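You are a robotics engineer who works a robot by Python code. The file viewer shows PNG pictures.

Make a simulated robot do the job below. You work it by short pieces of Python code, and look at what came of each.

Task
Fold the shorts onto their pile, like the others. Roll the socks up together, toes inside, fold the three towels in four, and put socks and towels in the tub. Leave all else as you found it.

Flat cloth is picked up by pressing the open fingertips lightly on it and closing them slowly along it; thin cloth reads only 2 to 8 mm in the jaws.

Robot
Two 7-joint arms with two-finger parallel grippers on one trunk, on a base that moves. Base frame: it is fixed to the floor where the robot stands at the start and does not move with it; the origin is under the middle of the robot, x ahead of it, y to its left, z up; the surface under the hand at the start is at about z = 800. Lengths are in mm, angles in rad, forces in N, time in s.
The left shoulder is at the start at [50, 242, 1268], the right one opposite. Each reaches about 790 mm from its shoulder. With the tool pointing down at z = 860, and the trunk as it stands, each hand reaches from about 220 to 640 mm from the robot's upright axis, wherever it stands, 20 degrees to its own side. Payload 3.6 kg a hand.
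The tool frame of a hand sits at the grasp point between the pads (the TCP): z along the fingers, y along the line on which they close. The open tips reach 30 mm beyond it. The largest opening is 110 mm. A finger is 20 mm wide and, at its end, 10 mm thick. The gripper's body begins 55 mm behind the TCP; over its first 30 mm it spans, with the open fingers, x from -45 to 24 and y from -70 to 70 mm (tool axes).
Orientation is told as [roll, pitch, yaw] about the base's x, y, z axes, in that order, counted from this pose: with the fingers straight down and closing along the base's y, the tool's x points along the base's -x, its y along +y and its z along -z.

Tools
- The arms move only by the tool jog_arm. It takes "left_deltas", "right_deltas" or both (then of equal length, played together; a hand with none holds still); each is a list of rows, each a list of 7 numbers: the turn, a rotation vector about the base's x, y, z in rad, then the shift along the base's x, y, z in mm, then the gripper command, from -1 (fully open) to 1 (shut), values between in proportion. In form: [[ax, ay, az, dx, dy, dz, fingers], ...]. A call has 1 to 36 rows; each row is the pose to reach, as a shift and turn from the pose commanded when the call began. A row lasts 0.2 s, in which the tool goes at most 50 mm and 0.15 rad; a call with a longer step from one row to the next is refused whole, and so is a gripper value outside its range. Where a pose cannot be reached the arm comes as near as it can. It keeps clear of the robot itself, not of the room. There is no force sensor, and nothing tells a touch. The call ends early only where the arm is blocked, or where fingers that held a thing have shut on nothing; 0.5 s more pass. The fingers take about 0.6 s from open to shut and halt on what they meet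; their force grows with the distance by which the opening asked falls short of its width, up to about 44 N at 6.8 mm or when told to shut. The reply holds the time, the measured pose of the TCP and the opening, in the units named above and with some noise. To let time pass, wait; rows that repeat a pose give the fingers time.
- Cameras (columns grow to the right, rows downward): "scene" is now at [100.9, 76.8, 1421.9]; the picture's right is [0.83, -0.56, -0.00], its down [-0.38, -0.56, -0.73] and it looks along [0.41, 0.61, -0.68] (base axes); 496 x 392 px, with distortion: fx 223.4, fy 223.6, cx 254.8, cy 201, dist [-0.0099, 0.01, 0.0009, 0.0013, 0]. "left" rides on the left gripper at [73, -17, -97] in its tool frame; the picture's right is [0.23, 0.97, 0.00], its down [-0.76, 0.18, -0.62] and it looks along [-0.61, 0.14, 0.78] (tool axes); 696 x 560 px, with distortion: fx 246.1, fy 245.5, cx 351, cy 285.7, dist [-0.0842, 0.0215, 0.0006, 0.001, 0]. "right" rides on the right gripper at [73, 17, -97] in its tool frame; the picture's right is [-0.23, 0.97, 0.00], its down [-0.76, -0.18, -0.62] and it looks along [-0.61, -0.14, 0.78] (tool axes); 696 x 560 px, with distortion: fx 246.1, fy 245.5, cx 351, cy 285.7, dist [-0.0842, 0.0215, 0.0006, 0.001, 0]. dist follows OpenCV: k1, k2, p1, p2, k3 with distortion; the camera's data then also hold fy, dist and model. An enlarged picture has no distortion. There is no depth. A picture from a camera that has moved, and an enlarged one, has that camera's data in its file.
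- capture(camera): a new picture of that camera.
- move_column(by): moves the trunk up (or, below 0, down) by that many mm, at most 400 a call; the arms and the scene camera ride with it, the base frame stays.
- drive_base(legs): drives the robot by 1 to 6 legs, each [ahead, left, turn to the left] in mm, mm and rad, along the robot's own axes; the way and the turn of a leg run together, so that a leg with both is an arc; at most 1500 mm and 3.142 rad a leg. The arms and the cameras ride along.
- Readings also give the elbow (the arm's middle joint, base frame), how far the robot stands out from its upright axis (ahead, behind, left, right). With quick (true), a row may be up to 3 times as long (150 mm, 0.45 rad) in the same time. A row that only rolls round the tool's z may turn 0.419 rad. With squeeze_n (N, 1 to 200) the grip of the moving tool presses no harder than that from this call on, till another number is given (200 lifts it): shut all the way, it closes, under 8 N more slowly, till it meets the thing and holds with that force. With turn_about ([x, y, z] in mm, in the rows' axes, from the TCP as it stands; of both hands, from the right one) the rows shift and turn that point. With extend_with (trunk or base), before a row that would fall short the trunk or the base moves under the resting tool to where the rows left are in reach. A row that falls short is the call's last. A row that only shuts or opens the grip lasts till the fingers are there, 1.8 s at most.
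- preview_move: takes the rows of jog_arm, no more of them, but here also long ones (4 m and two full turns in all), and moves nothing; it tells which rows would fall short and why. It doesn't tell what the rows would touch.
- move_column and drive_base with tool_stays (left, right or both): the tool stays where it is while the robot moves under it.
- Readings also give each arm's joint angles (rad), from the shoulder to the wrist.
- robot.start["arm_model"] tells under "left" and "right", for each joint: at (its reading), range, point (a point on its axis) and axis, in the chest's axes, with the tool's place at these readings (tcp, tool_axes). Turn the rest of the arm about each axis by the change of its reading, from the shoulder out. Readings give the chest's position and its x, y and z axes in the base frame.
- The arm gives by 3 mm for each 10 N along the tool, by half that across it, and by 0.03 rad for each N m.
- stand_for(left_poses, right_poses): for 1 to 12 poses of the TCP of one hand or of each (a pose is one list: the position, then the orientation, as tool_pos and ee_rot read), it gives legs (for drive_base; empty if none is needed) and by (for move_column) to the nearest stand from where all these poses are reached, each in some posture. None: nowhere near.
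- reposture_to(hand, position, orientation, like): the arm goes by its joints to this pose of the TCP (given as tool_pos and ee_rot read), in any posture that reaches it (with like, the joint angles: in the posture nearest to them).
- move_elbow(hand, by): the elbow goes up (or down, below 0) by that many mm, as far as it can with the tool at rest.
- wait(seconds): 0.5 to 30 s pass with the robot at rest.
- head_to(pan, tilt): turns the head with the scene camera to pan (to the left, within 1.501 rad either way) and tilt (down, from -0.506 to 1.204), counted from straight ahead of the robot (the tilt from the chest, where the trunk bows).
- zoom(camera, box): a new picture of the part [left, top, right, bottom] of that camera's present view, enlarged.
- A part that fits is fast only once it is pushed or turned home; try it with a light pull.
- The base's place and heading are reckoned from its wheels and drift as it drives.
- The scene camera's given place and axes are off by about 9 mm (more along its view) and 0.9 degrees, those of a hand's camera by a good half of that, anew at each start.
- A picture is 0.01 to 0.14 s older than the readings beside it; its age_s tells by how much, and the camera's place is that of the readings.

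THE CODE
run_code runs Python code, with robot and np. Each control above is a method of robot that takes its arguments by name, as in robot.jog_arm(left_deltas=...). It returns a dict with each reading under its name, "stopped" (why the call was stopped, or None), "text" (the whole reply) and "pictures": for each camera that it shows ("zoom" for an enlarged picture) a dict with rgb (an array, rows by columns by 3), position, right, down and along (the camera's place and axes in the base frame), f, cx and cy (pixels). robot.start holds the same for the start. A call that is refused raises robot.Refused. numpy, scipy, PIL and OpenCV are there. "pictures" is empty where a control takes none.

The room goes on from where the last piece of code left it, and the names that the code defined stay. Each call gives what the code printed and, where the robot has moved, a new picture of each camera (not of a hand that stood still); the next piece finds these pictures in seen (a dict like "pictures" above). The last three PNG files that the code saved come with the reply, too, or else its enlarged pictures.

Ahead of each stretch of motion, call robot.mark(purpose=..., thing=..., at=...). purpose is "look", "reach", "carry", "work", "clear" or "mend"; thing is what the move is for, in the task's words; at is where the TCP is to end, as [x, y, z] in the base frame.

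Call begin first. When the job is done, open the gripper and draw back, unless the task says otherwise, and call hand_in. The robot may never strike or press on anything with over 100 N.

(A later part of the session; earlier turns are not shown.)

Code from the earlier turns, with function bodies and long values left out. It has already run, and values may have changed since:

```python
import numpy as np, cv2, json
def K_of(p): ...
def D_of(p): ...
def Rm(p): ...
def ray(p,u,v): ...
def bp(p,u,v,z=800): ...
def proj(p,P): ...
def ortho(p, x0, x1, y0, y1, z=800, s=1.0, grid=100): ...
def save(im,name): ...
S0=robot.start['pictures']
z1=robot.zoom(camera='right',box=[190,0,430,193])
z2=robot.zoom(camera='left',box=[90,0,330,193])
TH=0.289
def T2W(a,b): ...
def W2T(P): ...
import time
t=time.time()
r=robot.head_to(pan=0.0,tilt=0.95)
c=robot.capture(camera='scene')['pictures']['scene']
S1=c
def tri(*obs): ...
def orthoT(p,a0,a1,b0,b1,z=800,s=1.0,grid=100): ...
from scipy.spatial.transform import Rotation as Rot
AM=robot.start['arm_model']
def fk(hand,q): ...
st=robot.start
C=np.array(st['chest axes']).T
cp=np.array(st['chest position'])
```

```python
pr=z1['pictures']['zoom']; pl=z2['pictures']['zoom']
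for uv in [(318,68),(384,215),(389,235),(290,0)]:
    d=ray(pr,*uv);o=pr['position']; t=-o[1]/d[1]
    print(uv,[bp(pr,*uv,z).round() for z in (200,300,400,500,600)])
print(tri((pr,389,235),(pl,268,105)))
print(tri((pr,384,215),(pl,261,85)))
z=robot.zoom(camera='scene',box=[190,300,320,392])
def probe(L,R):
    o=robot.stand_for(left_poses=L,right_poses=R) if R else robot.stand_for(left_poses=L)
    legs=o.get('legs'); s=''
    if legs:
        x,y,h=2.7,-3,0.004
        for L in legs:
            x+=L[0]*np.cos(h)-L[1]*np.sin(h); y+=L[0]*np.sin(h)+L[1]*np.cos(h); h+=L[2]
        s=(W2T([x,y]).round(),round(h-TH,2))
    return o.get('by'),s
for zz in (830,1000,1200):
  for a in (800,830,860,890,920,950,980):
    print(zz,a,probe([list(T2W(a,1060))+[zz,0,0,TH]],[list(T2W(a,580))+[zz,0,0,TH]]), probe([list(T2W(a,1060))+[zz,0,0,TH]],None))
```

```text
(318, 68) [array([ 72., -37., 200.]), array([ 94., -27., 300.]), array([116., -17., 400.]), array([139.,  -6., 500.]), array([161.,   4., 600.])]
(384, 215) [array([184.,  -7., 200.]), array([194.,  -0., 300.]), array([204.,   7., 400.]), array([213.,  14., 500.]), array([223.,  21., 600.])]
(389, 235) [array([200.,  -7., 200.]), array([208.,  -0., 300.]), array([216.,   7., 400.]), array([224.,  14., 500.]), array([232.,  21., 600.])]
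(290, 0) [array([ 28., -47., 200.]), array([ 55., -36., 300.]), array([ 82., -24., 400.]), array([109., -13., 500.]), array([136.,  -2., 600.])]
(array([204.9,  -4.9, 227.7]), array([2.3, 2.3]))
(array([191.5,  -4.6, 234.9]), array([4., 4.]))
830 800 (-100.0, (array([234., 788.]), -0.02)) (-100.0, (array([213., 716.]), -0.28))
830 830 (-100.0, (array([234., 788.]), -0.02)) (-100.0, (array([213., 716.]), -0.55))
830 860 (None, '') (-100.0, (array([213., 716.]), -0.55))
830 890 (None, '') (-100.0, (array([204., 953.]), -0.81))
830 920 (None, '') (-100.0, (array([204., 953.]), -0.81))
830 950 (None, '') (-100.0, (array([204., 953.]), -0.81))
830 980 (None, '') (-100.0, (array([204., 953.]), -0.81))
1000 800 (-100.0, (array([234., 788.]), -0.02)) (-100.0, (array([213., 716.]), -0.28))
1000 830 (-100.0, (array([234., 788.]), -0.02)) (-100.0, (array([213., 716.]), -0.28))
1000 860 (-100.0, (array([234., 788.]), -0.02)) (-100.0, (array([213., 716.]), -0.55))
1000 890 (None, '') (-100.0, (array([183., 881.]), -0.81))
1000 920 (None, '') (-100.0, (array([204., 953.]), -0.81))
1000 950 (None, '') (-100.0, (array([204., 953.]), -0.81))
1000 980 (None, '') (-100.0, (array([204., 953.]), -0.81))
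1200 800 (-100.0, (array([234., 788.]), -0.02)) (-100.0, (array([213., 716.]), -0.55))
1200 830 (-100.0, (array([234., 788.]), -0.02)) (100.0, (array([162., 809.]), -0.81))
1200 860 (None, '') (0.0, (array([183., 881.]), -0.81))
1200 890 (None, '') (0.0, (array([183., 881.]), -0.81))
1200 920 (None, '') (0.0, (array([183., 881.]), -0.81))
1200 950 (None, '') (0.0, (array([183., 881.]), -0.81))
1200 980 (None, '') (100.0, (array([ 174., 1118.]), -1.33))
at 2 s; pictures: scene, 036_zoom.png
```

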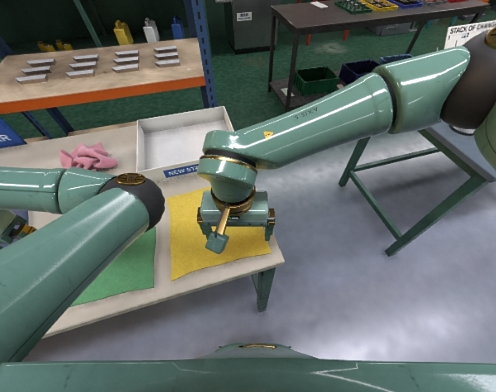

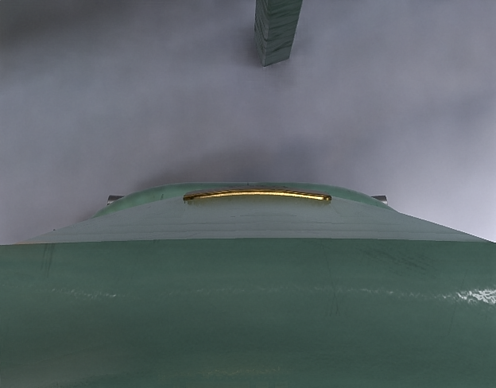

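```python
R0=np.diag([-1.,1,-1])
def Rz(t): return Rot.from_euler('z',t).as_matrix()
def Ry(t): return Rot.from_euler('y',t).as_matrix()
def Rx(t): return Rot.from_euler('x',t).as_matrix()
def rpy2R(e): return Rot.from_euler('xyz',e).as_matrix()@R0
def R2rpy(R): return Rot.from_matrix(R@R0.T).as_euler('xyz')
def ik(hand,q0,P,R,iters=80,bias=True):
    m=AM[hand]; rg=np.array(m['range']); q=np.array(q0,float); lo=rg[:,0]+0.04; hi=rg[:,1]-0.04
    for it in range(iters):
        p,r,pts,axs=fk(hand,q)
        e=np.r_[(P-p)/300,Rot.from_matrix(R@r.T).as_rotvec()]
        if np.linalg.norm(e)<1e-3 and it>1: break
        J=np.vstack([np.cross(axs,p-pts).T/300,axs.T])
        w=np.clip(np.minimum(q-lo,hi-q)/0.4,0.02,1)
        W=np.diag(w); Jp=W@J.T@np.linalg.inv(J@W@J.T+2e-3*np.eye(6))
        dq=Jp@e
        if bias and it<3:
            g=-0.05*((q-rg.mean(1))/(rg[:,1]-rg[:,0])*2)**3
            dq+=g-Jp@J@g
        n=np.abs(dq).max()
        if n>0.25: dq*=0.25/n
        q=np.clip(q+dq,lo,hi)
    p,r,pts,axs=fk(hand,q)
    return q,np.linalg.norm(P-p),np.linalg.norm(Rot.from_matrix(R@r.T).as_rotvec()),pts
C0=np.array(robot.start['chest axes']).T; C0=Rot.from_matrix(Rz(-0.0)@C0).as_matrix()
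def chestT(a,b,h,by):
    # chest frame in table frame
    return Rz(h)@C0, np.array([a,b,0])+Rz(h)@np.array([28,3,1269.5+by])
def ikpath(hand,q0,stand,P,R,n=10):
    Cc,c=chestT(*stand); Pc=Cc.T@(np.array(P,float)-c); Rc=Cc.T@R
    p0,r0,_,_=fk(hand,q0); rv=Rot.from_matrix(Rc@r0.T).as_rotvec(); q=q0
    for s in np.linspace(0,1,n+1)[1:]:
        q,ep,er,pts=ik(hand,q,p0+(Pc-p0)*s,Rot.from_rotvec(rv*s).as_matrix()@r0)
    return q,ep,er,(pts@Cc.T+c)
qL=np.array(robot.start['left_joint angles']); qR=np.array(robot.start['right_joint angles'])
def tool(yaw=0,tilt=0,roll=0):
    # tilt>0: fingers point ahead (about closing axis); roll>0: fingers point to the hand's left
    return Rz(yaw)@Rx(roll)@Ry(-tilt)@R0
for stand in [(195,430,0.6,-100),(195,470,0.5,-100),(205,520,0.45,-100)]:
    print(stand)
    for t in (0,0.2,0.4):
        q,ep,er,pts=ikpath('right',qR,stand,[865,622,830],tool(0,t)); print(' R',t,q.round(2),round(ep,1),round(er,3),pts[3].round())
    for t in (0,-0.2):
        q,ep,er,pts=ikpath('left',qL,stand,[455,515,830],tool(0.15,t)); print(' L',t,q.round(2),round(ep,1),round(er,3),pts[3].round(),(Rz(-stand[2])@(np.array([455,515,830])-[stand[0],stand[1],0])).round())
for stand in [(200,980,0.2,-100),(205,1050,0.2,-100),(205,1000,0.3,-100)]:
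    print(stand)
    for t in (0,0.2,0.4,0.6):
        q,ep,er,pts=ikpath('right',qR,stand,[865,1022,840],tool(0,t)); print(' R',t,q.round(2),round(ep,1),round(er,3),pts[3].round())
    for t in (0,-0.2):
        q,ep,er,pts=ikpath('left',qL,stand,[455,1130,840],tool(-0.15,t,-0.5)); print(' L',t,q.round(2),round(ep,1),round(er,3),pts[3].round(),(Rz(-stand[2])@(np.array([455,1130,830])-[stand[0],stand[1],0])).round())
```

```text
(195, 430, 0.6, -100)
 R 0 [ 1.43  0.01 -1.93  0.09 -1.67  1.51 -2.91] 22.2 0.042 [ 606.  449. 1089.]
 R 0.2 [ 1.43  0.02 -1.95  0.19 -1.77  1.35 -2.7 ] 0.6 0.001 [ 607.  448. 1089.]
 R 0.4 [ 1.53  0.22 -2.05  0.75 -2.01  1.17 -2.15] 0.0 0.0 [ 645.  398. 1117.]
 L 0 [-0.01 -0.36 -0.77  1.84  1.38  2.82  1.96] 61.3 0.147 [165. 549. 883.] [263. -77. 830.]
 L -0.2 [-0.13 -0.36 -0.54  1.81  0.82  2.82  1.45] 197.7 0.576 [135. 535. 883.] [263. -77. 830.]
(195, 470, 0.5, -100)
 R 0 [ 1.44 -0.01 -1.95  0.15 -1.67  1.5  -2.91] 22.2 0.045 [ 602.  455. 1092.]
 R 0.2 [ 1.43 -0.03 -1.95  0.19 -1.77  1.34 -2.75] 0.8 0.002 [ 598.  459. 1089.]
 R 0.4 [ 1.53  0.18 -2.05  0.76 -2.02  1.15 -2.19] 0.0 0.0 [ 635.  405. 1117.]
 L 0 [-0.03 -0.36 -0.82  1.84  1.37  2.82  2.1 ] 60.3 0.142 [171. 587. 883.] [250. -85. 830.]
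 L -0.2 [-0.18 -0.36 -0.59  1.82  0.86  2.82  1.59] 192.1 0.553 [136. 573. 885.] [250. -85. 830.]
(205, 520, 0.45, -100)
 R 0 [ 1.44  0.01 -1.97  0.2  -1.65  1.52 -2.96] 6.0 0.012 [ 615.  477. 1092.]
 R 0.2 [ 1.53  0.22 -2.    0.74 -1.84  1.26 -2.47] 0.1 0.0 [ 646.  421. 1118.]
 R 0.4 [ 1.58  0.29 -2.08  1.   -2.08  1.13 -2.09] 0.1 0.0 [ 654.  401. 1131.]
 L 0 [-0.03 -0.36 -0.93  1.79  1.42  2.82  2.29] 61.0 0.133 [185. 635. 884.] [ 223. -113.  830.]
 L -0.2 [-0.23 -0.36 -0.7   1.78  0.95  2.82  1.8 ] 182.9 0.49 [136. 616. 890.] [ 223. -113.  830.]
(200, 980, 0.2, -100)
 R 0 [ 1.46 -0.18 -2.08  0.14 -1.56  1.49 -2.96] 31.1 0.119 [ 566.  892. 1096.]
 R 0.2 [ 1.45 -0.17 -1.96  0.19 -1.75  1.32 -2.91] 7.6 0.015 [ 566.  892. 1095.]
 R 0.4 [ 1.52  0.02 -2.01  0.69 -1.97  1.11 -2.41] 0.1 0.0 [ 592.  837. 1115.]
 R 0.6 [ 1.56  0.08 -2.11  0.94 -2.26  1.01 -2.  ] 0.1 0.0 [ 598.  817. 1125.]
 L 0 [ 2.09 -0.36  2.53  2.4   1.5   1.3   0.87] 181.5 0.464 [ 491. 1192. 1274.] [280.  96. 830.]
 L -0.2 [ 1.   -0.36  1.31  2.47  0.4   2.82  0.12] 322.9 0.788 [ 453. 1195.  990.] [280.  96. 830.]
(205, 1050, 0.2, -100)
 R 0 [ 1.52  0.03 -2.08  0.4  -1.57  1.45 -2.96] 10.7 0.07 [ 597.  901. 1111.]
 R 0.2 [ 1.55  0.17 -1.99  0.73 -1.81  1.25 -2.69] 0.1 0.0 [ 607.  861. 1123.]
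 R 0.4 [ 1.59  0.27 -2.05  1.03 -2.04  1.06 -2.29] 0.1 0.0 [ 610.  830. 1136.]
 R 0.6 [ 1.62  0.3  -2.13  1.2  -2.36  0.99 -1.9 ] 0.0 0.0 [ 611.  818. 1141.]
 L 0 [ 2.17 -0.36  2.53  2.47  1.65  1.31  0.83] 266.7 0.631 [ 487. 1260. 1294.] [261.  29. 830.]
 L -0.2 [ 0.98 -0.36  1.28  2.47  0.31  2.82  0.12] 381.9 0.819 [ 456. 1265.  987.] [261.  29. 830.]
(205, 1000, 0.3, -100)
 R 0 [ 1.5   0.04 -2.07  0.35 -1.57  1.48 -2.96] 5.7 0.03 [ 610.  889. 1107.]
 R 0.2 [ 1.56  0.21 -2.    0.79 -1.83  1.25 -2.57] 0.1 0.0 [ 627.  838. 1126.]
 R 0.4 [ 1.6   0.29 -2.07  1.06 -2.07  1.09 -2.19] 0.1 0.0 [ 631.  814. 1139.]
 R 0.6 [ 1.63  0.31 -2.15  1.22 -2.38  1.04 -1.83] 0.0 0.0 [ 633.  806. 1144.]
 L 0 [ 1.05 -0.36  1.48  2.47  0.64  2.82  0.  ] 353.1 0.696 [ 442. 1242. 1000.] [277.  50. 830.]
 L -0.2 [ 0.96 -0.36  1.17  2.47  0.19  2.82  0.09] 373.4 0.909 [ 432. 1237.  985.] [277.  50. 830.]
at 2 s; pictures: none, as the robot has not moved
```

```python
rng=np.random.default_rng(0)
def allik(hand,stand,P,R,n=60):
    Cc,c=chestT(*stand); Pc=Cc.T@(np.array(P,float)-c); Rc=Cc.T@R
    rg=np.array(AM[hand]['range']); out=[]
    for i in range(n):
        q0=rg[:,0]+rng.random(7)*(rg[:,1]-rg[:,0])
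        q,ep,er,pts=ik(hand,q0,Pc,Rc,iters=60)
        if ep<1 and er<0.01:
            mg=np.minimum(q-rg[:,0],rg[:,1]-q).min()
            out.append((mg,q,(pts@Cc.T+c)))
    out.sort(key=lambda t:-t[0]); return out
t=time.time()
for P,R in [([265,-77,830],tool(-0.45)),([280,100,840],tool(-0.3,0,-0.5)),([317,475,902],tool())]:
    print(P)
    for mg,q,pts in allik('left',(0,0,0,-100),P,R)[:10]: print('  ',round(mg,2),q.round(2),pts[3].round(),pts[5].round())
print(time.time()-t)
```

```text
[265, -77, 830]
   0.34 [ 1.37 -0.06 -1.83  1.82  1.75 -1.7   2.01] [ 342.  197. 1074.] [ 265.  -77. 1020.]
   0.33 [ 1.39 -0.07 -1.84  1.82 -2.4   1.67 -2.15] [ 344.  195. 1079.] [ 265.  -77. 1020.]
   0.28 [ 0.75 -0.06 -1.32  1.82  1.74 -2.59  2.17] [245. 197. 929.] [ 265.  -77. 1020.]
   0.06 [ 1.91 -0.34 -2.25  1.82 -1.71  0.91 -1.8 ] [ 329.  119. 1223.] [ 265.  -77. 1020.]
   0.06 [ 0.63 -0.1  -1.22  1.82  1.79 -2.8   2.24] [216. 187. 911.] [ 265.  -77. 1020.]
   0.05 [ 0.63 -0.1  -1.22  1.82  2.43  2.81  2.88] [215. 186. 910.] [ 265.  -77. 1020.]
   0.04 [ 1.1  -0.02 -1.6   1.82 -2.82  2.08 -2.48] [ 311.  208. 1003.] [ 265.  -77. 1020.]
   0.04 [ 1.1  -0.02 -1.6   1.82 -2.82  2.08 -2.48] [ 311.  208. 1003.] [ 265.  -77. 1020.]
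   0.04 [ 0.62 -0.1  -1.21  1.82  1.79 -2.82  2.24] [214. 186. 909.] [ 265.  -77. 1020.]
   0.04 [ 0.62 -0.1  -1.21  1.82  1.79 -2.82  2.24] [214. 186. 909.] [ 265.  -77. 1020.]
[280, 100, 840]
   0.26 [ 1.46  0.82 -1.98  2.25 -2.06  0.91 -2.26] [ 273.  454. 1112.] [ 307.  187. 1007.]
   0.26 [ 1.18  0.87 -1.67  2.25 -2.17  1.14 -2.4 ] [ 245.  464. 1064.] [ 307.  187. 1007.]
   0.26 [ 1.5   0.81 -2.02  2.25 -2.05  0.87 -2.24] [ 277.  452. 1119.] [ 307.  187. 1007.]
   0.26 [ 0.67  0.8  -1.09  2.25 -2.42  1.58 -2.69] [190. 450. 980.] [ 307.  187. 1007.]
   0.26 [ 1.34  0.85 -1.84  2.25  1.58 -1.01  1.36] [ 261.  460. 1090.] [ 307.  187. 1007.]
   0.26 [ 1.24  0.86 -1.74  2.25  1.59 -1.09  1.36] [ 251.  463. 1074.] [ 307.  187. 1007.]
   0.26 [ 0.43  0.67 -0.79  2.25  1.71 -1.88  1.42] [154. 421. 932.] [ 307.  187. 1007.]
   0.26 [ 0.29  0.54 -0.62  2.25  1.76 -2.11  1.45] [129. 390. 903.] [ 307.  187. 1007.]
   0.26 [ 0.29  0.54 -0.62  2.25  1.76 -2.11  1.46] [128. 390. 902.] [ 307.  187. 1007.]
   0.26 [ 0.26  0.49 -0.58  2.25  1.78 -2.19  1.47] [121. 378. 894.] [ 307.  187. 1007.]
[317, 475, 902]
   0.47 [ 1.08  1.66 -1.3   2.05  1.93 -1.53  0.86] [  52.  558. 1175.] [ 317.  475. 1092.]
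   0.47 [ 0.79  1.67 -1.02  2.05  1.93 -1.49  0.84] [  55.  557. 1183.] [ 317.  475. 1092.]
   0.47 [-0.04  1.89 -0.38  2.05  1.96 -1.15  0.72] [  85.  544. 1251.] [ 317.  475. 1092.]
   0.47 [-0.66  1.4   0.58  2.05  1.93 -1.78  0.94] [  40.  555. 1124.] [ 317.  475. 1092.]
   0.27 [ 1.94 -0.13  2.09  2.05 -1.29 -1.2  -1.5 ] [ 352.  230. 1242.] [ 317.  475. 1092.]
   0.25 [ 2.19  1.69 -2.32  2.05  1.93 -1.69  0.91] [  44.  557. 1143.] [ 317.  475. 1092.]
   0.19 [-0.35  1.26  0.39  2.05 -2.52  2.01  2.81] [  36.  545. 1080.] [ 317.  475. 1092.]
   0.19 [ 1.   -0.21  1.22  2.05  0.05 -2.64 -0.5 ] [301. 205. 988.] [ 317.  475. 1092.]
   0.18 [ 1.03 -0.22  1.25  2.05 -0.04 -2.57 -0.58] [305. 202. 995.] [ 317.  475. 1092.]
   0.17 [-0.99  1.46  0.85  2.05  1.93 -1.68  0.9 ] [  44.  557. 1144.] [ 317.  475. 1092.]
1.514219045639038
at 2 s; pictures: none, as the robot has not moved
```

```python
ST=dict(robot.start)
def upd(r,show=True):
    global ST
    for k,v in r.items():
        if k not in('pictures','text'): ST[k]=v
    if r.get('stopped'): print('STOPPED:',r['stopped'])
    if show: rep(r)
    return r
def baseT():
    x,y,h=ST['robot x, y, heading']; t=W2T([x,y]); return np.array([t[0],t[1],h-TH])
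def posT(hand): return W2T(ST[hand+'_tool_pos'])
def rotT(hand): return Rz(-TH)@rpy2R(ST[hand+'_ee_rot'])
def rep(r=None):
    print('t',ST['time_s'],'base',baseT().round(2),'chest z',ST['chest position'][2])
    for h in('left','right'):
        print(' ',h,posT(h).round(1),R2rpy(rotT(h)).round(2),'gap',ST[h+'_finger_gap'],'q',np.round(ST[h+'_joint angles'],2),'elb',W2T(ST[h+'_elbow']).round())
def leg_to(a,b,h,frm=None):
    a0,b0,h0=baseT() if frm is None else frm
    d=Rz(-h0)[:2,:2]@np.array([a-a0,b-b0]); th=h-h0
    if abs(th)>1e-6: d=Rz(-th/2)[:2,:2]@d*(th/2)/np.sin(th/2)
    return [float(d[0]),float(d[1]),float(th)]
def W3(P): return np.r_[T2W(P[0],P[1]),P[2]]
def mark(purpose,thing,P): robot.mark(purpose=purpose,thing=thing,at=[float(x) for x in W3(P)])
mark('reach','shorts',[862,622,830])
L=leg_to(195,480,0.5); print(L)
r=upd(robot.drive_base(legs=[L])); print(r['text'])
c=robot.capture(camera='scene')['pictures']['scene']; S2=c
save(cv2.resize(c['rgb'],None,fx=2,fy=2,interpolation=cv2.INTER_CUBIC),'s.png')
save(orthoT(c,250,1150,100,1500,s=0.8),'a.png')
```

```text
[250.42361138553443, 472.14681829096156, 0.7849999999999999]
t 5.5 base [185.56 484.09   0.53] chest z 1269.6
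  left [ 219.4 1054.9 1001.7] [ 0.   -0.    0.52] gap 109.9 q [ 1.16 -0.25  1.37  2.05  1.12  2.32  0.58] elb [ 369.  815. 1128.]
  right [ 464.7  694.1 1007. ] [0.   0.   0.53] gap 109.9 q [ 1.77  0.06 -1.91  1.82 -1.95  1.44 -1.82] elb [ 615.  466. 1296.]
time_s: 5.5
left_tool_pos: [-90.3, 1073.7, 1001.7]
left_ee_rot: [0.002, -0.005, 0.812]
left_finger_gap: 109.9
left_joint angles: [1.164, -0.25, 1.374, 2.054, 1.124, 2.323, 0.579]
left_elbow: [121.8, 886.0, 1127.9]
right_tool_pos: [247.6, 797.7, 1007.0]
right_ee_rot: [0.004, 0.002, 0.817]
right_finger_gap: 109.9
right_joint angles: [1.773, 0.059, -1.911, 1.822, -1.95, 1.442, -1.82]
right_elbow: [457.0, 621.9, 1296.1]
trunk travel left (down, up): [-383.0, 380.0]
robot x, y, heading: [39.9, 516.9, 0.819]
stands out: [430.0, 330.0, 540.0, 300.0]
chest position: [60.0, 540.2, 1269.6]
chest axes: [[0.6822, 0.7263, -0.0839], [-0.729, 0.6846, -0.0006], [0.057, 0.0616, 0.9965]]
head pan, tilt: [0.002, 0.949]
at 5 s; pictures: scene, right, left, s.png, a.png
```

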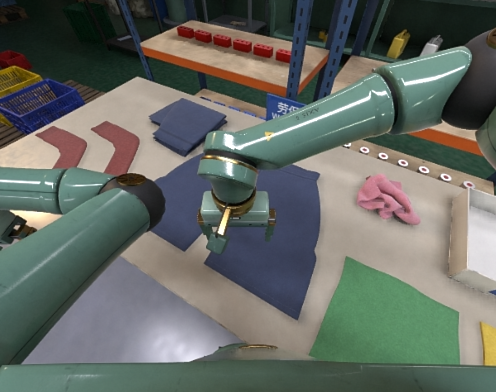

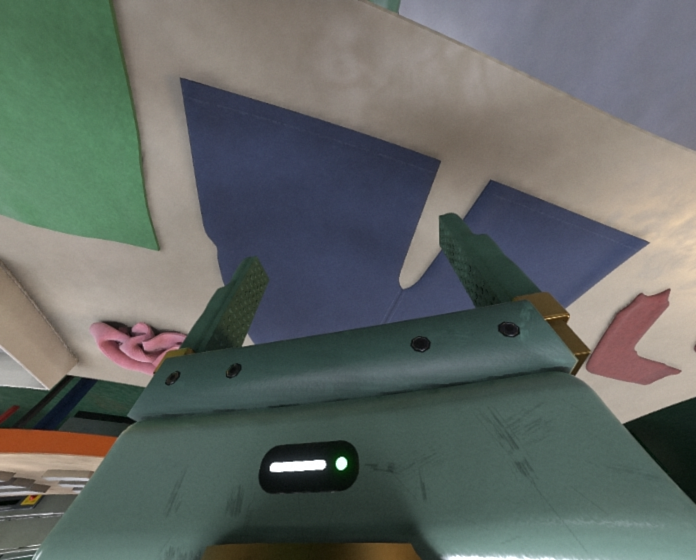

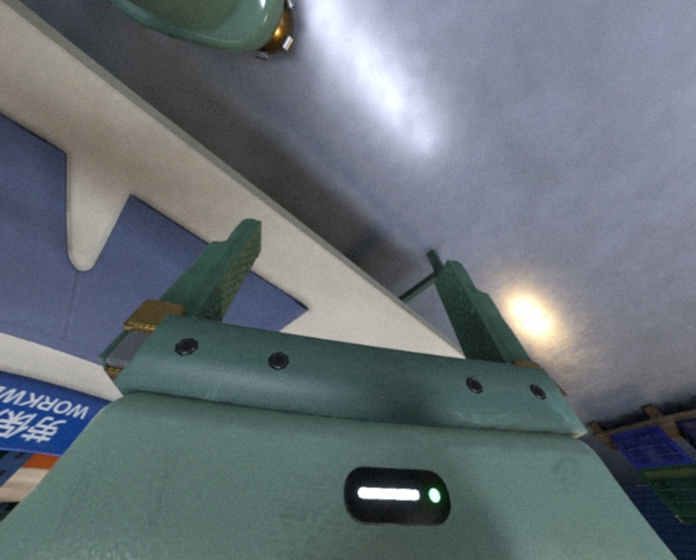

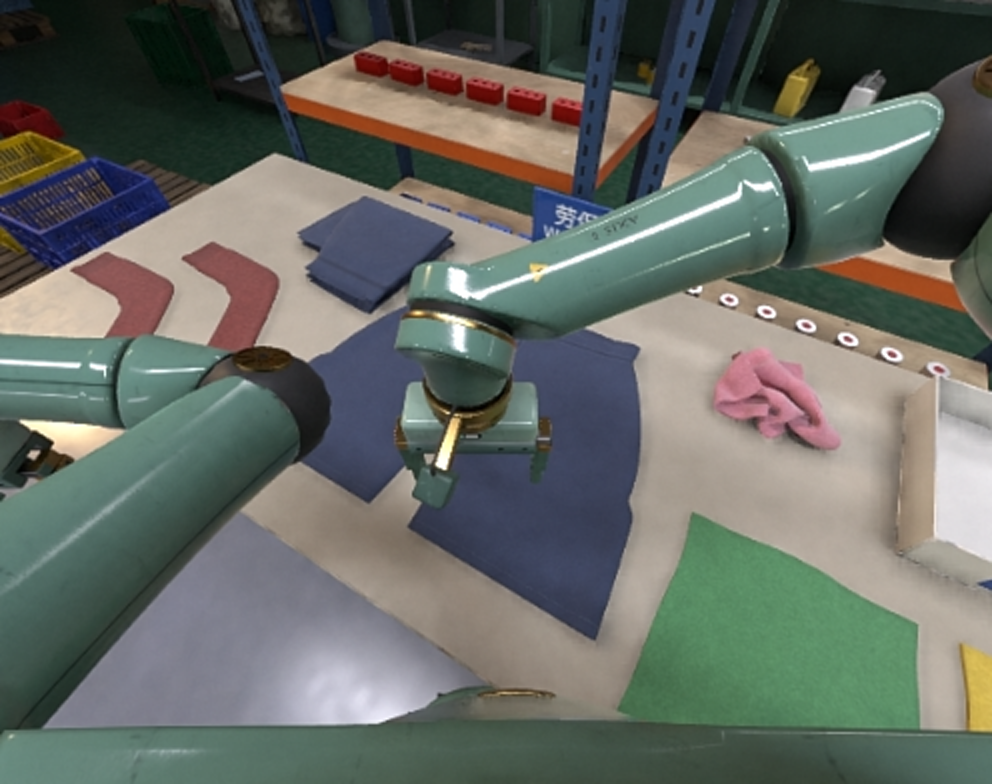

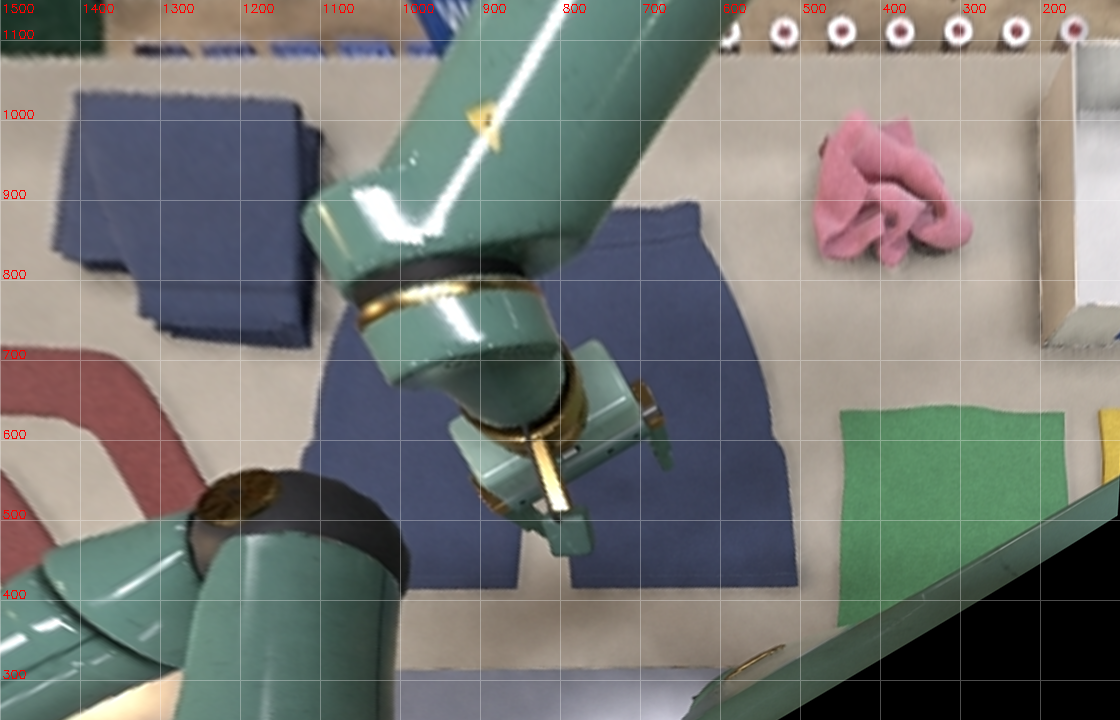

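```python
R2=seen['right']; L2=seen['left']
save(orthoT(R2,250,1150,100,1500,s=0.8),'a.png')
def bpT(p,u,v,z=800): return W2T(bp(p,u,v,z)).round(1)
def triT(*o):
    X,e=tri(*o); return W2T(X).round(1),e
for n,o in dict(hemR_out=[(R2,180,77),(S2,298.5,319.5)],hemR_in=[(R2,441,161),(S2,204,263.5),(L2,66,153)],hemL_in=[(R2,490,180),(S2,184.5,251),(L2,131,194)],hemL_out=[(R2,650,242),(L2,309,309)],greenFL=[(R2,160,250),(S2,346,256.5)],crotch=[(R2,403,289),(L2,82,271)]).items():
    print(n,triT(*o),[bpT(*x)[:2] for x in o])
zz=robot.zoom(camera='scene',box=[270,150,353,215])['pictures']['zoom']
zp=robot.zoom(camera='scene',box=[145,92,235,163])['pictures']['zoom']
save(cv2.resize(zp['rgb'],None,fx=2,fy=2,interpolation=cv2.INTER_CUBIC),'b.png')
save(orthoT(zz,750,950,550,800,s=3,grid=50),'c.png')
ZP2=zp
```

```text
hemR_out (array([420.8, 500.2, 794.8]), array([0.6, 0.6])) [array([419.7, 503.3]), array([420.4, 500.5])]
hemR_in (array([418.1, 788.1, 796.6]), array([1.8, 4.2, 3.9])) [array([416.8, 788.3]), array([415.3, 782.9]), array([419.4, 791.6])]
hemL_in (array([418.4, 858.5, 796.7]), array([1.6, 2.9, 4. ])) [array([416.6, 856.3]), array([416.1, 854. ]), array([419.9, 861.4])]
hemL_out (array([ 415. , 1142.8,  805.7]), array([4.4, 4.4])) [array([ 412.7, 1145.1]), array([ 425.1, 1149. ])]
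greenFL (array([639.9, 449.6, 796.5]), array([3.4, 3.4])) [array([640.9, 452.5]), array([634.3, 449.1])]
crotch (array([609.9, 828.3, 797.8]), array([2.8, 2.8])) [array([605.3, 825. ]), array([611.1, 829.8])]
at 5 s; pictures: a.png, b.png, c.png
```

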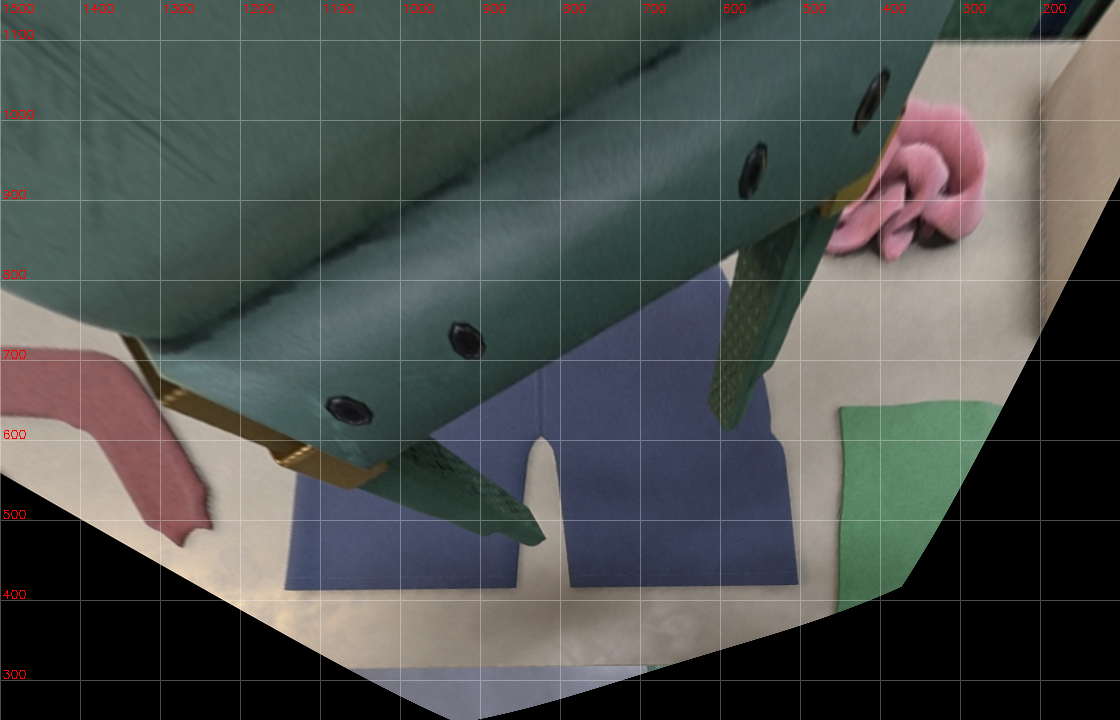

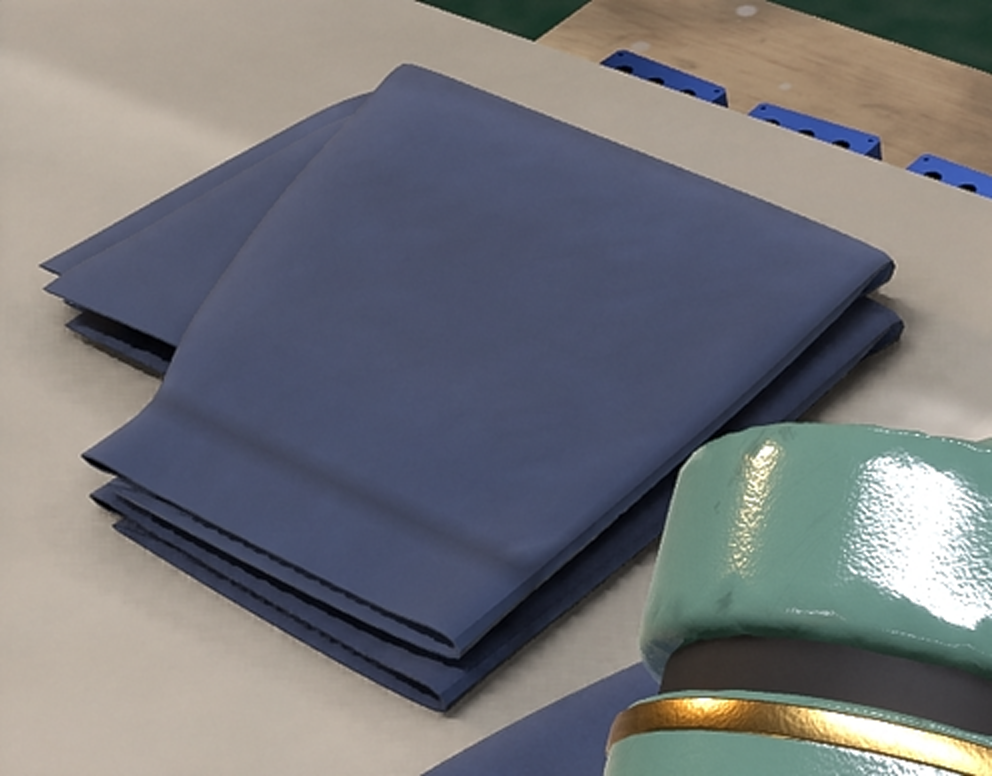

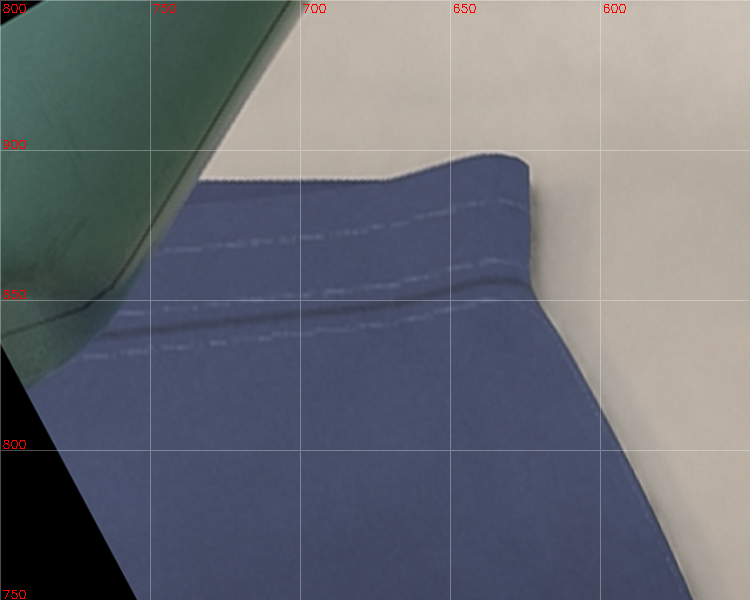

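```python
from scipy.interpolate import PchipInterpolator
from scipy.spatial.transform import Slerp
CMD={}
def sync(hands=('left','right')):
    for h in hands:
        g=CMD[h][2] if h in CMD else 110.
        CMD[h]=[posT(h).copy(),rotT(h).copy(),g]
sync()
def g2c(g): return float(np.clip(1-g/55.,-1,1))
def curve(hand,wps):
    # wps: list of (P,R,gap); None keeps the last. returns f(s), s in 0..len(wps)
    Ps=[CMD[hand][0]];Rs=[CMD[hand][1]];Gs=[CMD[hand][2]]
    for w in wps:
        Ps.append(Ps[-1] if w[0] is None else np.array(w[0],float)); Rs.append(Rs[-1] if w[1] is None else w[1]); Gs.append(Gs[-1] if w[2] is None else float(w[2]))
    return np.array(Ps),Rs,np.array(Gs)
def plan(v=42.,w=0.125,vg=30.,ease=True,**hw):
    cs={h:curve(h,wp) for h,wp in hw.items()}
    n=len(next(iter(hw.values())))
    seg=np.zeros(n)
    for h,(Ps,Rs,Gs) in cs.items():
        for i in range(n):
            seg[i]=max(seg[i],np.linalg.norm(Ps[i+1]-Ps[i])/v,np.linalg.norm(Rot.from_matrix(Rs[i+1]@Rs[i].T).as_rotvec())/w,abs(Gs[i+1]-Gs[i])/vg,0.05)
    kn=np.r_[0,np.cumsum(seg)]
    ss=np.linspace(0,kn[-1],600); F={}
    for h,(Ps,Rs,Gs) in cs.items():
        F[h]=(PchipInterpolator(kn,Ps),Slerp(kn,Rot.from_matrix(Rs)),lambda s,Gs=Gs:np.interp(s,kn,Gs))
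    d=np.zeros(599)
    for h in F:
        P=F[h][0](ss);R=F[h][1](ss);G=F[h][2](ss)
        d=np.maximum.reduce([d,np.linalg.norm(np.diff(P,axis=0),axis=1)/v,(R[1:]*R[:-1].inv()).magnitude()/w,np.abs(np.diff(G))/vg])
    cum=np.r_[0,np.cumsum(d+1e-9)]; tot=cum[-1]
    N=max(1,int(np.ceil(tot+(1 if ease and tot>1.5 else 0))))
    wt=np.ones(N)
    if ease and N>=3: wt[0]=0.55; wt[-1]=0.45
    u=np.cumsum(wt)/wt.sum()*tot
    s=np.clip(np.interp(u,cum,ss),0,kn[-1])
    return {h:[(F[h][0](x),F[h][1](x).as_matrix(),float(F[h][2](x))) for x in s] for h in F}
def rows_of(hand,seq):
    P0,R0_,_=CMD[hand]; out=[]
    for P,R,g in seq:
        rv=Rz(TH)@Rot.from_matrix(R@R0_.T).as_rotvec(); d=Rz(TH)@(P-P0)
        out.append([float(x) for x in rv]+[float(x) for x in d]+[g2c(g)])
    return out
def play(pl,show=True,**kw):
    N=len(next(iter(pl.values())))
    for i in range(0,N,36):
        args={h+'_deltas':rows_of(h,s[i:i+36]) for h,s in pl.items()}
        r=robot.jog_arm(**args,**kw); upd(r,False)
        for h,s in pl.items():
            P,R,g=s[i:i+36][-1]; CMD[h]=[np.array(P),R,g]
        if r.get('stopped') or 'short' in r['text']:
            print(r['text']); 
            if r.get('stopped'): sync(list(pl)); break
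    if show:
        rep()
        for h in pl: print('  err',h,(posT(h)-CMD[h][0]).round(1),round(np.linalg.norm(Rot.from_matrix(rotT(h)@CMD[h][1].T).as_rotvec()),3))
    return r
def prev(pl):
    N=len(next(iter(pl.values()))); idx=np.unique(np.linspace(0,N-1,min(N,36)).round().astype(int))
    r=robot.preview_move(**{h+'_deltas':rows_of(h,[s[i] for i in idx]) for h,s in pl.items()}); print(N,'rows:',r['text']); return r
def cat(*pls):
    return {h:sum([p[h] for p in pls],[]) for h in pls[0]}
def poseW(P,R): return [float(x) for x in W3(P)],[float(x) for x in R2rpy(Rz(TH)@R)]
stand=tuple(baseT())+(0,)
pl=plan(right=[([850,628,990],tool(0.1,0.35),56)])
prev(pl)
for mg,q,pts in allik('left',stand,[455,522,990],tool(0.1),150)[:12]: print('  ',round(mg,2),q.round(2),pts[3].round(),pts[5].round())
```

```text
11 rows: every row is in reach
   0.27 [ 1.32 -0.14 -1.62  1.83 -2.57  2.02 -2.29] [ 387.  803. 1167.] [ 455.  522. 1180.]
   0.26 [ 1.07 -0.15 -1.44  1.83  1.97 -2.43  2.35] [ 361.  785. 1103.] [ 455.  522. 1180.]
   0.26 [ 1.43 -0.15 -1.7   1.83 -2.41  1.87 -2.17] [ 395.  805. 1196.] [ 455.  522. 1180.]
   0.25 [ 1.02 -0.15 -1.41  1.83  1.99 -2.51  2.38] [ 355.  779. 1092.] [ 455.  522. 1180.]
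   0.25 [ 1.02 -0.15 -1.41  1.83  1.99 -2.53  2.39] [ 354.  778. 1091.] [ 455.  522. 1180.]
   0.24 [ 0.97 -0.16 -1.38  1.83  2.02 -2.61  2.43] [ 349.  773. 1082.] [ 455.  522. 1180.]
   0.14 [ 1.85 -0.26 -1.98  1.83  2.   -1.27  1.95] [ 408.  774. 1314.] [ 455.  522. 1180.]
   0.14 [ 1.85 -0.26 -1.98  1.83 -1.84  1.27 -1.89] [ 408.  774. 1315.] [ 455.  522. 1180.]
   0.11 [ 1.92 -0.29 -2.03  1.83  2.03 -1.17  1.91] [ 406.  763. 1333.] [ 455.  522. 1180.]
   0.11 [ 1.93 -0.3  -2.03  1.83 -1.74  1.16 -1.87] [ 406.  762. 1334.] [ 455.  522. 1180.]
   0.1 [ 1.93 -0.3  -2.03  1.83 -1.74  1.16 -1.87] [ 406.  762. 1335.] [ 455.  522. 1180.]
   0.08 [ 1.97 -0.32 -2.06  1.83  2.06 -1.1   1.87] [ 404.  754. 1346.] [ 455.  522. 1180.]
at 5 s; pictures: scene
```

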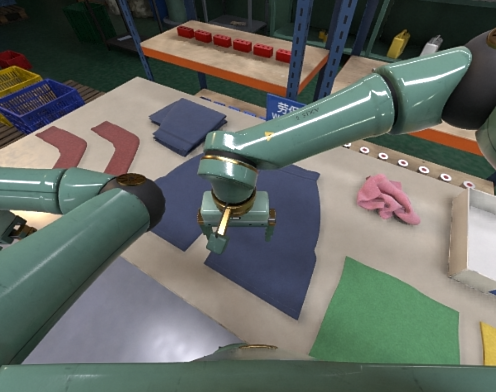

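```python
mark('reach','shorts',[865,630,830])
play(pl)
mark('reach','shorts',[455,522,830])
p_,o_=poseW([455,522,990],tool(0.1))
r=upd(robot.reposture_to(hand='left',position=p_,orientation=o_,like=[1.55,-0.17,-1.78,1.83,-2.25,1.7,-2.1])); print(r['text'][:300])
sync(['left'])
```

```text
t 8.5 base [185.59 484.19   0.53] chest z 1269.6
  left [ 219.6 1054.5 1002. ] [ 0.   -0.    0.52] gap 109.9 q [ 1.16 -0.25  1.38  2.05  1.12  2.32  0.58] elb [ 369.  815. 1128.]
  right [850.2 627.  990. ] [ 0.   -0.35  0.1 ] gap 55.1 q [ 1.7   0.35 -2.07  1.05 -1.97  1.22 -2.26] elb [ 652.  383. 1270.]
  err right [ 0.2 -1.   0. ] 0.004
Traceback (most recent call last):
  File "code15", line 6, in <module>
    r=upd(robot.reposture_to(hand='left',position=p_,orientation=o_,like=[1.55,-0.17,-1.78,1.83,-2.25,1.7,-2.1])); print(r['text'][:300])
          ~~~~~~~~~~~~~~~~~~^^^^^^^^^^^^^^^^^^^^^^^^^^^^^^^^^^^^^^^^^^^^^^^^^^^^^^^^^^^^^^^^^^^^^^^^^^^^^^^^^^^^
Refused: it found no way there; nothing moved
at 8 s; pictures: scene, right
```

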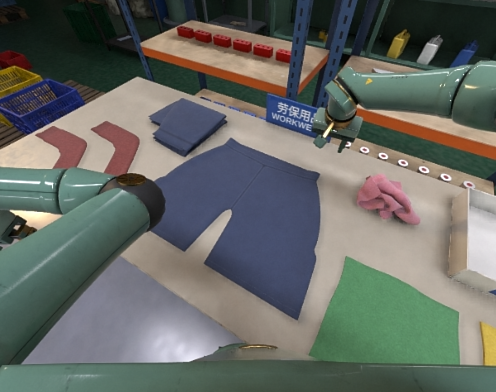

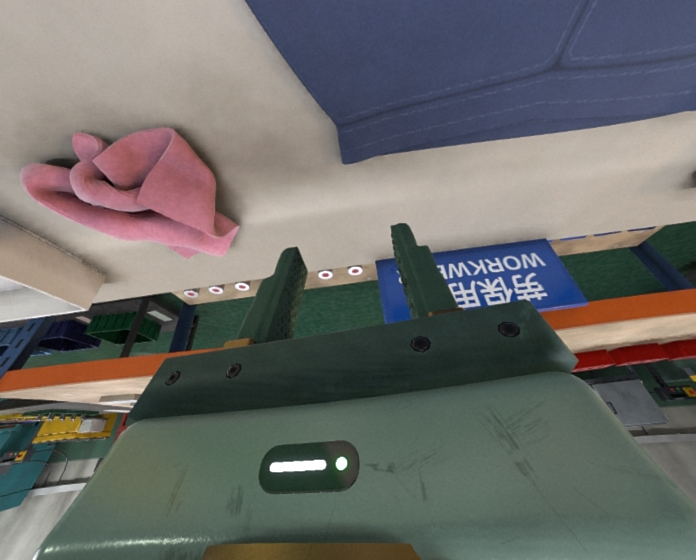

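```python
S3=robot.capture(camera='scene')['pictures']['scene']; R3=seen['right']
zs=robot.zoom(camera='scene',box=[140,120,340,330])['pictures']['zoom']; ZS3=zs
save(orthoT(zs,350,1000,450,1200,s=1.2,grid=50),'a.png')
save(orthoT(R3,650,1100,250,1200,s=1.2,grid=50),'b.png')
def chestNow():
    Cc=Rz(-TH)@np.array(ST['chest axes']).T; return Rot.from_matrix(Cc).as_matrix(),W2T(ST['chest position'])
def jl_eval(hand,q0,q1,n=25):
    Cc,c=chestNow(); Ps=[];E=[]
    for s in np.linspace(0,1,n):
        p,r,pts,_=fk(hand,q0+(q1-q0)*s); Ps.append(Cc@p+c); E.append(Cc@pts[3]+c)
    Ps=np.array(Ps);a,b=Ps[0],Ps[-1]; d=b-a; t=np.clip((Ps-a)@d/(d@d+1e-9),0,1)
    return np.linalg.norm(Ps-(a+t[:,None]*d),axis=1).max(), min(a[2],b[2])-Ps[:,2].min(), np.array(E)[:,2].min()
q0=np.array(ST['left_joint angles'])
res=[]
for P in ([455,522,990],[500,600,1000],[520,750,1000],[480,900,1000],[550,850,1050]):
    for yaw in (0.1,-0.4,0.6):
        for mg,q,pts in allik('left',stand,P,tool(yaw),50):
            if q[2]<-1.0 and mg>0.1:
                res.append((jl_eval('left',q0,q),P,yaw,q,pts[3]))
res.sort(key=lambda t:t[0][0]+2*max(0,t[0][1]))
for r_ in res[:12]: print(np.round(r_[0]),r_[1],r_[2],r_[3].round(2),r_[4].round())
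print()
for r_ in [x for x in res if x[3][5]>0][:8]: print(np.round(r_[0]),r_[1],r_[2],r_[3].round(2),r_[4].round())
print()
for r_ in [x for x in res if x[1][0]==455][:8]: print(np.round(r_[0]),r_[1],r_[2],r_[3].round(2),r_[4].round())
```

```text
[ 436.    0. 1128.] [455, 522, 990] -0.4 [ 1.27 -0.13 -1.59  1.83 -2.65  2.1  -2.85] [ 382.  801. 1153.]
[ 445.    0. 1128.] [480, 900, 1000] 0.1 [ 1.09  0.69 -1.06  1.77 -2.75  2.22  2.86] [ 208.  987. 1143.]
[ 445.    0. 1128.] [520, 750, 1000] -0.4 [ 1.22  0.36 -1.3   1.77 -2.71  2.18  2.76] [ 299.  933. 1150.]
[ 454.    0. 1128.] [455, 522, 990] 0.6 [ 1.37 -0.14 -1.65  1.83 -2.5   1.96 -1.74] [ 391.  804. 1179.]
[ 463.    0. 1128.] [455, 522, 990] 0.1 [ 1.42 -0.14 -1.69  1.83 -2.42  1.88 -2.18] [ 395.  805. 1194.]
[ 464.    0. 1128.] [520, 750, 1000] -0.4 [ 1.32  0.38 -1.42  1.77 -2.55  2.03  2.88] [ 303.  941. 1174.]
[ 466.    0. 1128.] [500, 600, 1000] 0.1 [ 1.42  0.05 -1.6   1.79 -2.43  1.92 -2.45] [ 373.  860. 1194.]
[ 482.    0. 1128.] [455, 522, 990] 0.1 [ 1.52 -0.16 -1.77  1.83 -2.27  1.73 -2.09] [ 401.  803. 1223.]
[ 483.    0. 1128.] [455, 522, 990] 0.1 [ 1.53 -0.16 -1.77  1.83 -2.26  1.72 -2.08] [ 402.  803. 1225.]
[ 489.    0. 1128.] [520, 750, 1000] 0.1 [ 1.46  0.39 -1.58  1.77 -2.35  1.85 -2.77] [ 309.  947. 1209.]
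[ 490.    0. 1128.] [480, 900, 1000] 0.6 [ 1.35  0.75 -1.41  1.77 -2.41  1.91 -2.69] [ 210. 1005. 1198.]
[ 495.    0. 1128.] [500, 600, 1000] 0.6 [ 1.58  0.03 -1.75  1.79 -2.2   1.7  -1.81] [ 381.  860. 1238.]

[ 436.    0. 1128.] [455, 522, 990] -0.4 [ 1.27 -0.13 -1.59  1.83 -2.65  2.1  -2.85] [ 382.  801. 1153.]
[ 445.    0. 1128.] [480, 900, 1000] 0.1 [ 1.09  0.69 -1.06  1.77 -2.75  2.22  2.86] [ 208.  987. 1143.]
[ 445.    0. 1128.] [520, 750, 1000] -0.4 [ 1.22  0.36 -1.3   1.77 -2.71  2.18  2.76] [ 299.  933. 1150.]
[ 454.    0. 1128.] [455, 522, 990] 0.6 [ 1.37 -0.14 -1.65  1.83 -2.5   1.96 -1.74] [ 391.  804. 1179.]
[ 463.    0. 1128.] [455, 522, 990] 0.1 [ 1.42 -0.14 -1.69  1.83 -2.42  1.88 -2.18] [ 395.  805. 1194.]
[ 464.    0. 1128.] [520, 750, 1000] -0.4 [ 1.32  0.38 -1.42  1.77 -2.55  2.03  2.88] [ 303.  941. 1174.]
[ 466.    0. 1128.] [500, 600, 1000] 0.1 [ 1.42  0.05 -1.6   1.79 -2.43  1.92 -2.45] [ 373.  860. 1194.]
[ 482.    0. 1128.] [455, 522, 990] 0.1 [ 1.52 -0.16 -1.77  1.83 -2.27  1.73 -2.09] [ 401.  803. 1223.]

[ 436.    0. 1128.] [455, 522, 990] -0.4 [ 1.27 -0.13 -1.59  1.83 -2.65  2.1  -2.85] [ 382.  801. 1153.]
[ 454.    0. 1128.] [455, 522, 990] 0.6 [ 1.37 -0.14 -1.65  1.83 -2.5   1.96 -1.74] [ 391.  804. 1179.]
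[ 463.    0. 1128.] [455, 522, 990] 0.1 [ 1.42 -0.14 -1.69  1.83 -2.42  1.88 -2.18] [ 395.  805. 1194.]
[ 482.    0. 1128.] [455, 522, 990] 0.1 [ 1.52 -0.16 -1.77  1.83 -2.27  1.73 -2.09] [ 401.  803. 1223.]
[ 483.    0. 1128.] [455, 522, 990] 0.1 [ 1.53 -0.16 -1.77  1.83 -2.26  1.72 -2.08] [ 402.  803. 1225.]
[ 513.    0. 1128.] [455, 522, 990] -0.4 [ 1.7  -0.21 -1.88  1.83 -2.04  1.48 -2.47] [ 407.  792. 1272.]
[ 526.    0. 1128.] [455, 522, 990] -0.4 [ 1.77 -0.23 -1.93  1.83 -1.95  1.38 -2.43] [ 408.  785. 1292.]
[ 600.    0. 1070.] [455, 522, 990] -0.4 [ 0.92 -0.17 -1.34  1.83  2.07 -2.74  2.  ] [ 341.  764. 1070.]
at 8 s; pictures: a.png, b.png
```

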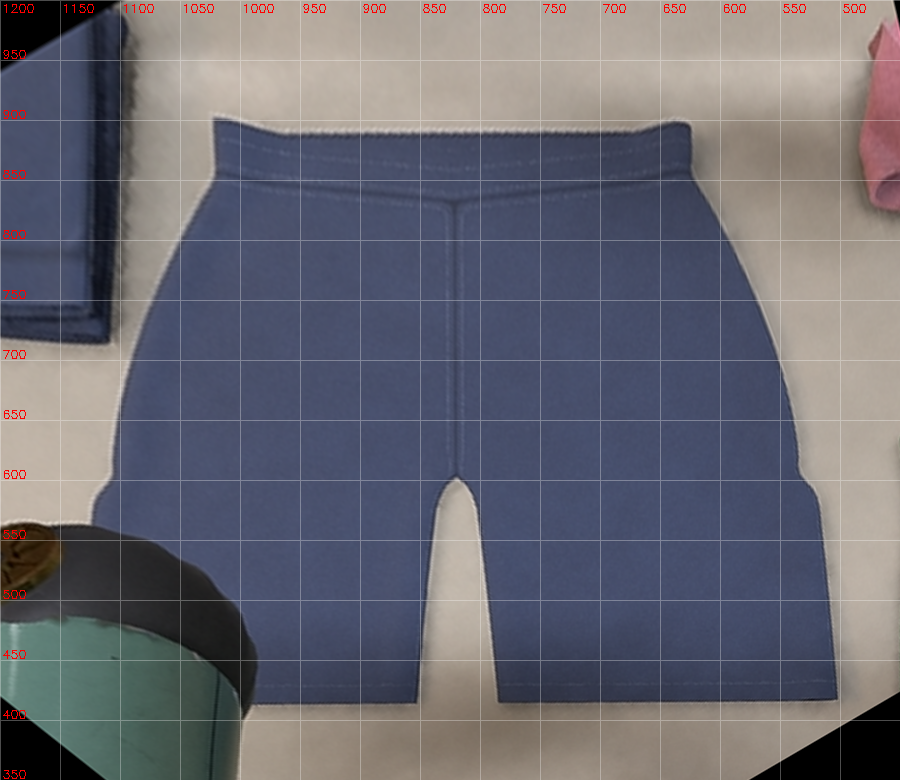

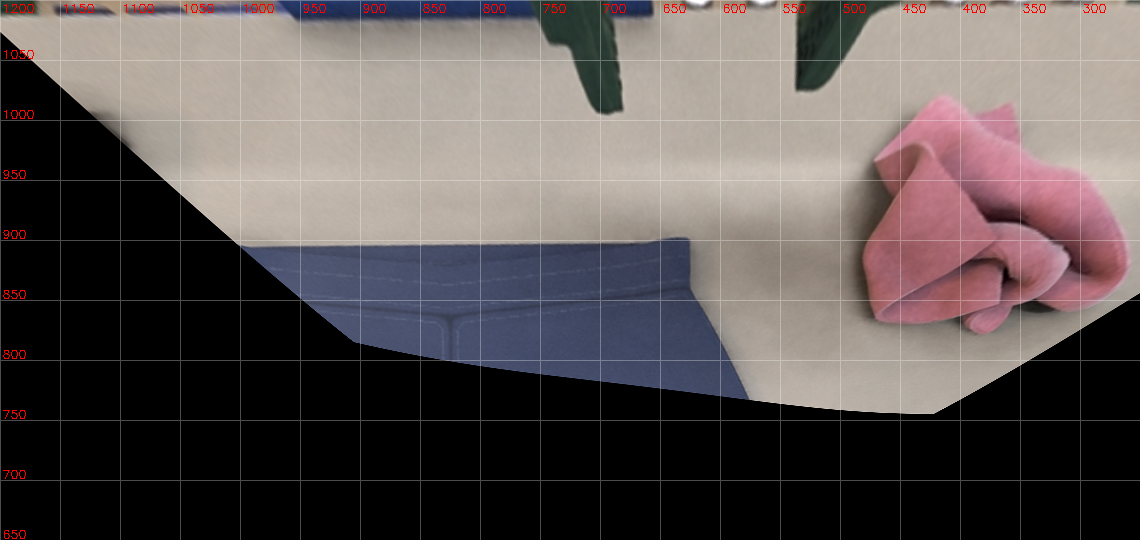

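```python
from scipy.optimize import minimize
Cc,c=chestNow()
q1,_,_,_=ik('left',[1.5,-0.16,-1.76,1.83,-2.29,1.75,-2.1],Cc.T@(np.array([455,522,990])-c),Cc.T@tool(0.1))
rgL=np.array(AM['left']['range'])
def pathinfo(qa,qb,n=10):
    Ps=[];W=[];E=[]
    for s in np.linspace(0,1,n):
        p,r,pts,_=fk('left',qa+(qb-qa)*s); Ps.append(p);W.append(pts[5]);E.append(pts[3])
    return np.array(Ps),np.array(W),np.array(E)
def cost(qm,verbose=False):
    J=0
    for qa,qb in((q0,qm),(qm,q1)):
        Ps,W,E=pathinfo(qa,qb); a,b=Ps[0],Ps[-1]; d=b-a; t=np.clip((Ps-a)@d/(d@d+1e-9),0,1)
        dev=np.linalg.norm(Ps-(a+t[:,None]*d),axis=1).max(); Pw=Ps@Cc.T+c; Ww=W@Cc.T+c
        sink=min(Pw[0,2],Pw[-1,2])-Pw[:,2].min(); ln=np.linalg.norm(np.diff(Ps,axis=0),axis=1).sum()
        J+=ln+10*max(0,dev-150)+10*max(0,sink-20)+10*max(0,960-Pw[:,2].min())+10*max(0,950-Ww[:,2].min())+10*max(0,270-Ps[:,0].min())+10*max(0,240-W[:,0].min())+10*max(0,-90-Ps[:,1].min())+60*np.abs(qb-qa).max()
        if verbose: print(round(dev),round(sink),round(ln),Pw.round().tolist(),(E@Cc.T+c)[:,2].min())
    return J+1000*np.maximum(0,np.maximum(rgL[:,0]+0.15-qm,qm-rgL[:,1]+0.15)).sum()
best=None
for k in range(4):
    x0=(q0+q1)/2+rng.normal(size=7)*0.3*(k>0)
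    o=minimize(cost,x0,method='Nelder-Mead',options=dict(maxfev=500,initial_simplex=np.vstack([x0,x0+0.4*np.eye(7)])))
    print(o.fun,o.x.round(2))
    if best is None or o.fun<best.fun: best=o
qm=best.x; cost(qm,True)
p,r,_,_=fk('left',qm); Pm=Cc@p+c; Rm_=Cc@r; print(Pm,Rm_[:,2])
```

```text
1838.4090481196242 [ 0.47  0.71 -0.28  0.89 -0.64  2.71 -0.76]
1836.6758732083454 [ 0.52  0.68 -0.34  0.87 -0.59  2.71 -0.73]
1906.9903843351874 [ 0.88  0.49 -0.22  1.03 -0.73  2.7  -0.53]
1835.0049653692777 [ 0.59  0.55 -0.27  0.82 -0.63  2.71 -0.81]
149 0 410 [[220.0, 1054.0, 1002.0], [200.0, 1082.0, 1031.0], [183.0, 1105.0, 1067.0], [175.0, 1122.0, 1109.0], [180.0, 1132.0, 1150.0], [199.0, 1135.0, 1186.0], [232.0, 1131.0, 1208.0], [272.0, 1121.0, 1209.0], [312.0, 1107.0, 1185.0], [339.0, 1089.0, 1136.0]] 1046.2621528558236
150 0 705 [[339.0, 1089.0, 1136.0], [425.0, 993.0, 1158.0], [477.0, 884.0, 1172.0], [498.0, 776.0, 1171.0], [496.0, 682.0, 1154.0], [482.0, 611.0, 1123.0], [467.0, 565.0, 1085.0], [458.0, 539.0, 1047.0], [455.0, 527.0, 1015.0], [455.0, 522.0, 990.0]] 1046.2621528558236
[ 339.2190231  1089.38975817 1135.66654918] [-0.0747257  -0.19851855  0.9772535 ]
at 8 s; pictures: none, as the robot has not moved
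```

```python
mark('reach','shorts',[455,522,830])
p_,o_=poseW(Pm,Rm_)
r=upd(robot.reposture_to(hand='left',position=p_,orientation=o_,like=[float(x) for x in qm]))
p_,o_=poseW([455,522,990],tool(0.1))
r=upd(robot.reposture_to(hand='left',position=p_,orientation=o_,like=[float(x) for x in q1]))
sync(['left'])
```

```text
Traceback (most recent call last):
  File "code18", line 4, in <module>
    r=upd(robot.reposture_to(hand='left',position=p_,orientation=o_,like=[float(x) for x in qm]))
          ~~~~~~~~~~~~~~~~~~^^^^^^^^^^^^^^^^^^^^^^^^^^^^^^^^^^^^^^^^^^^^^^^^^^^^^^^^^^^^^^^^^^^^
Refused: it found no way there; nothing moved
at 8 s; pictures: scene
```

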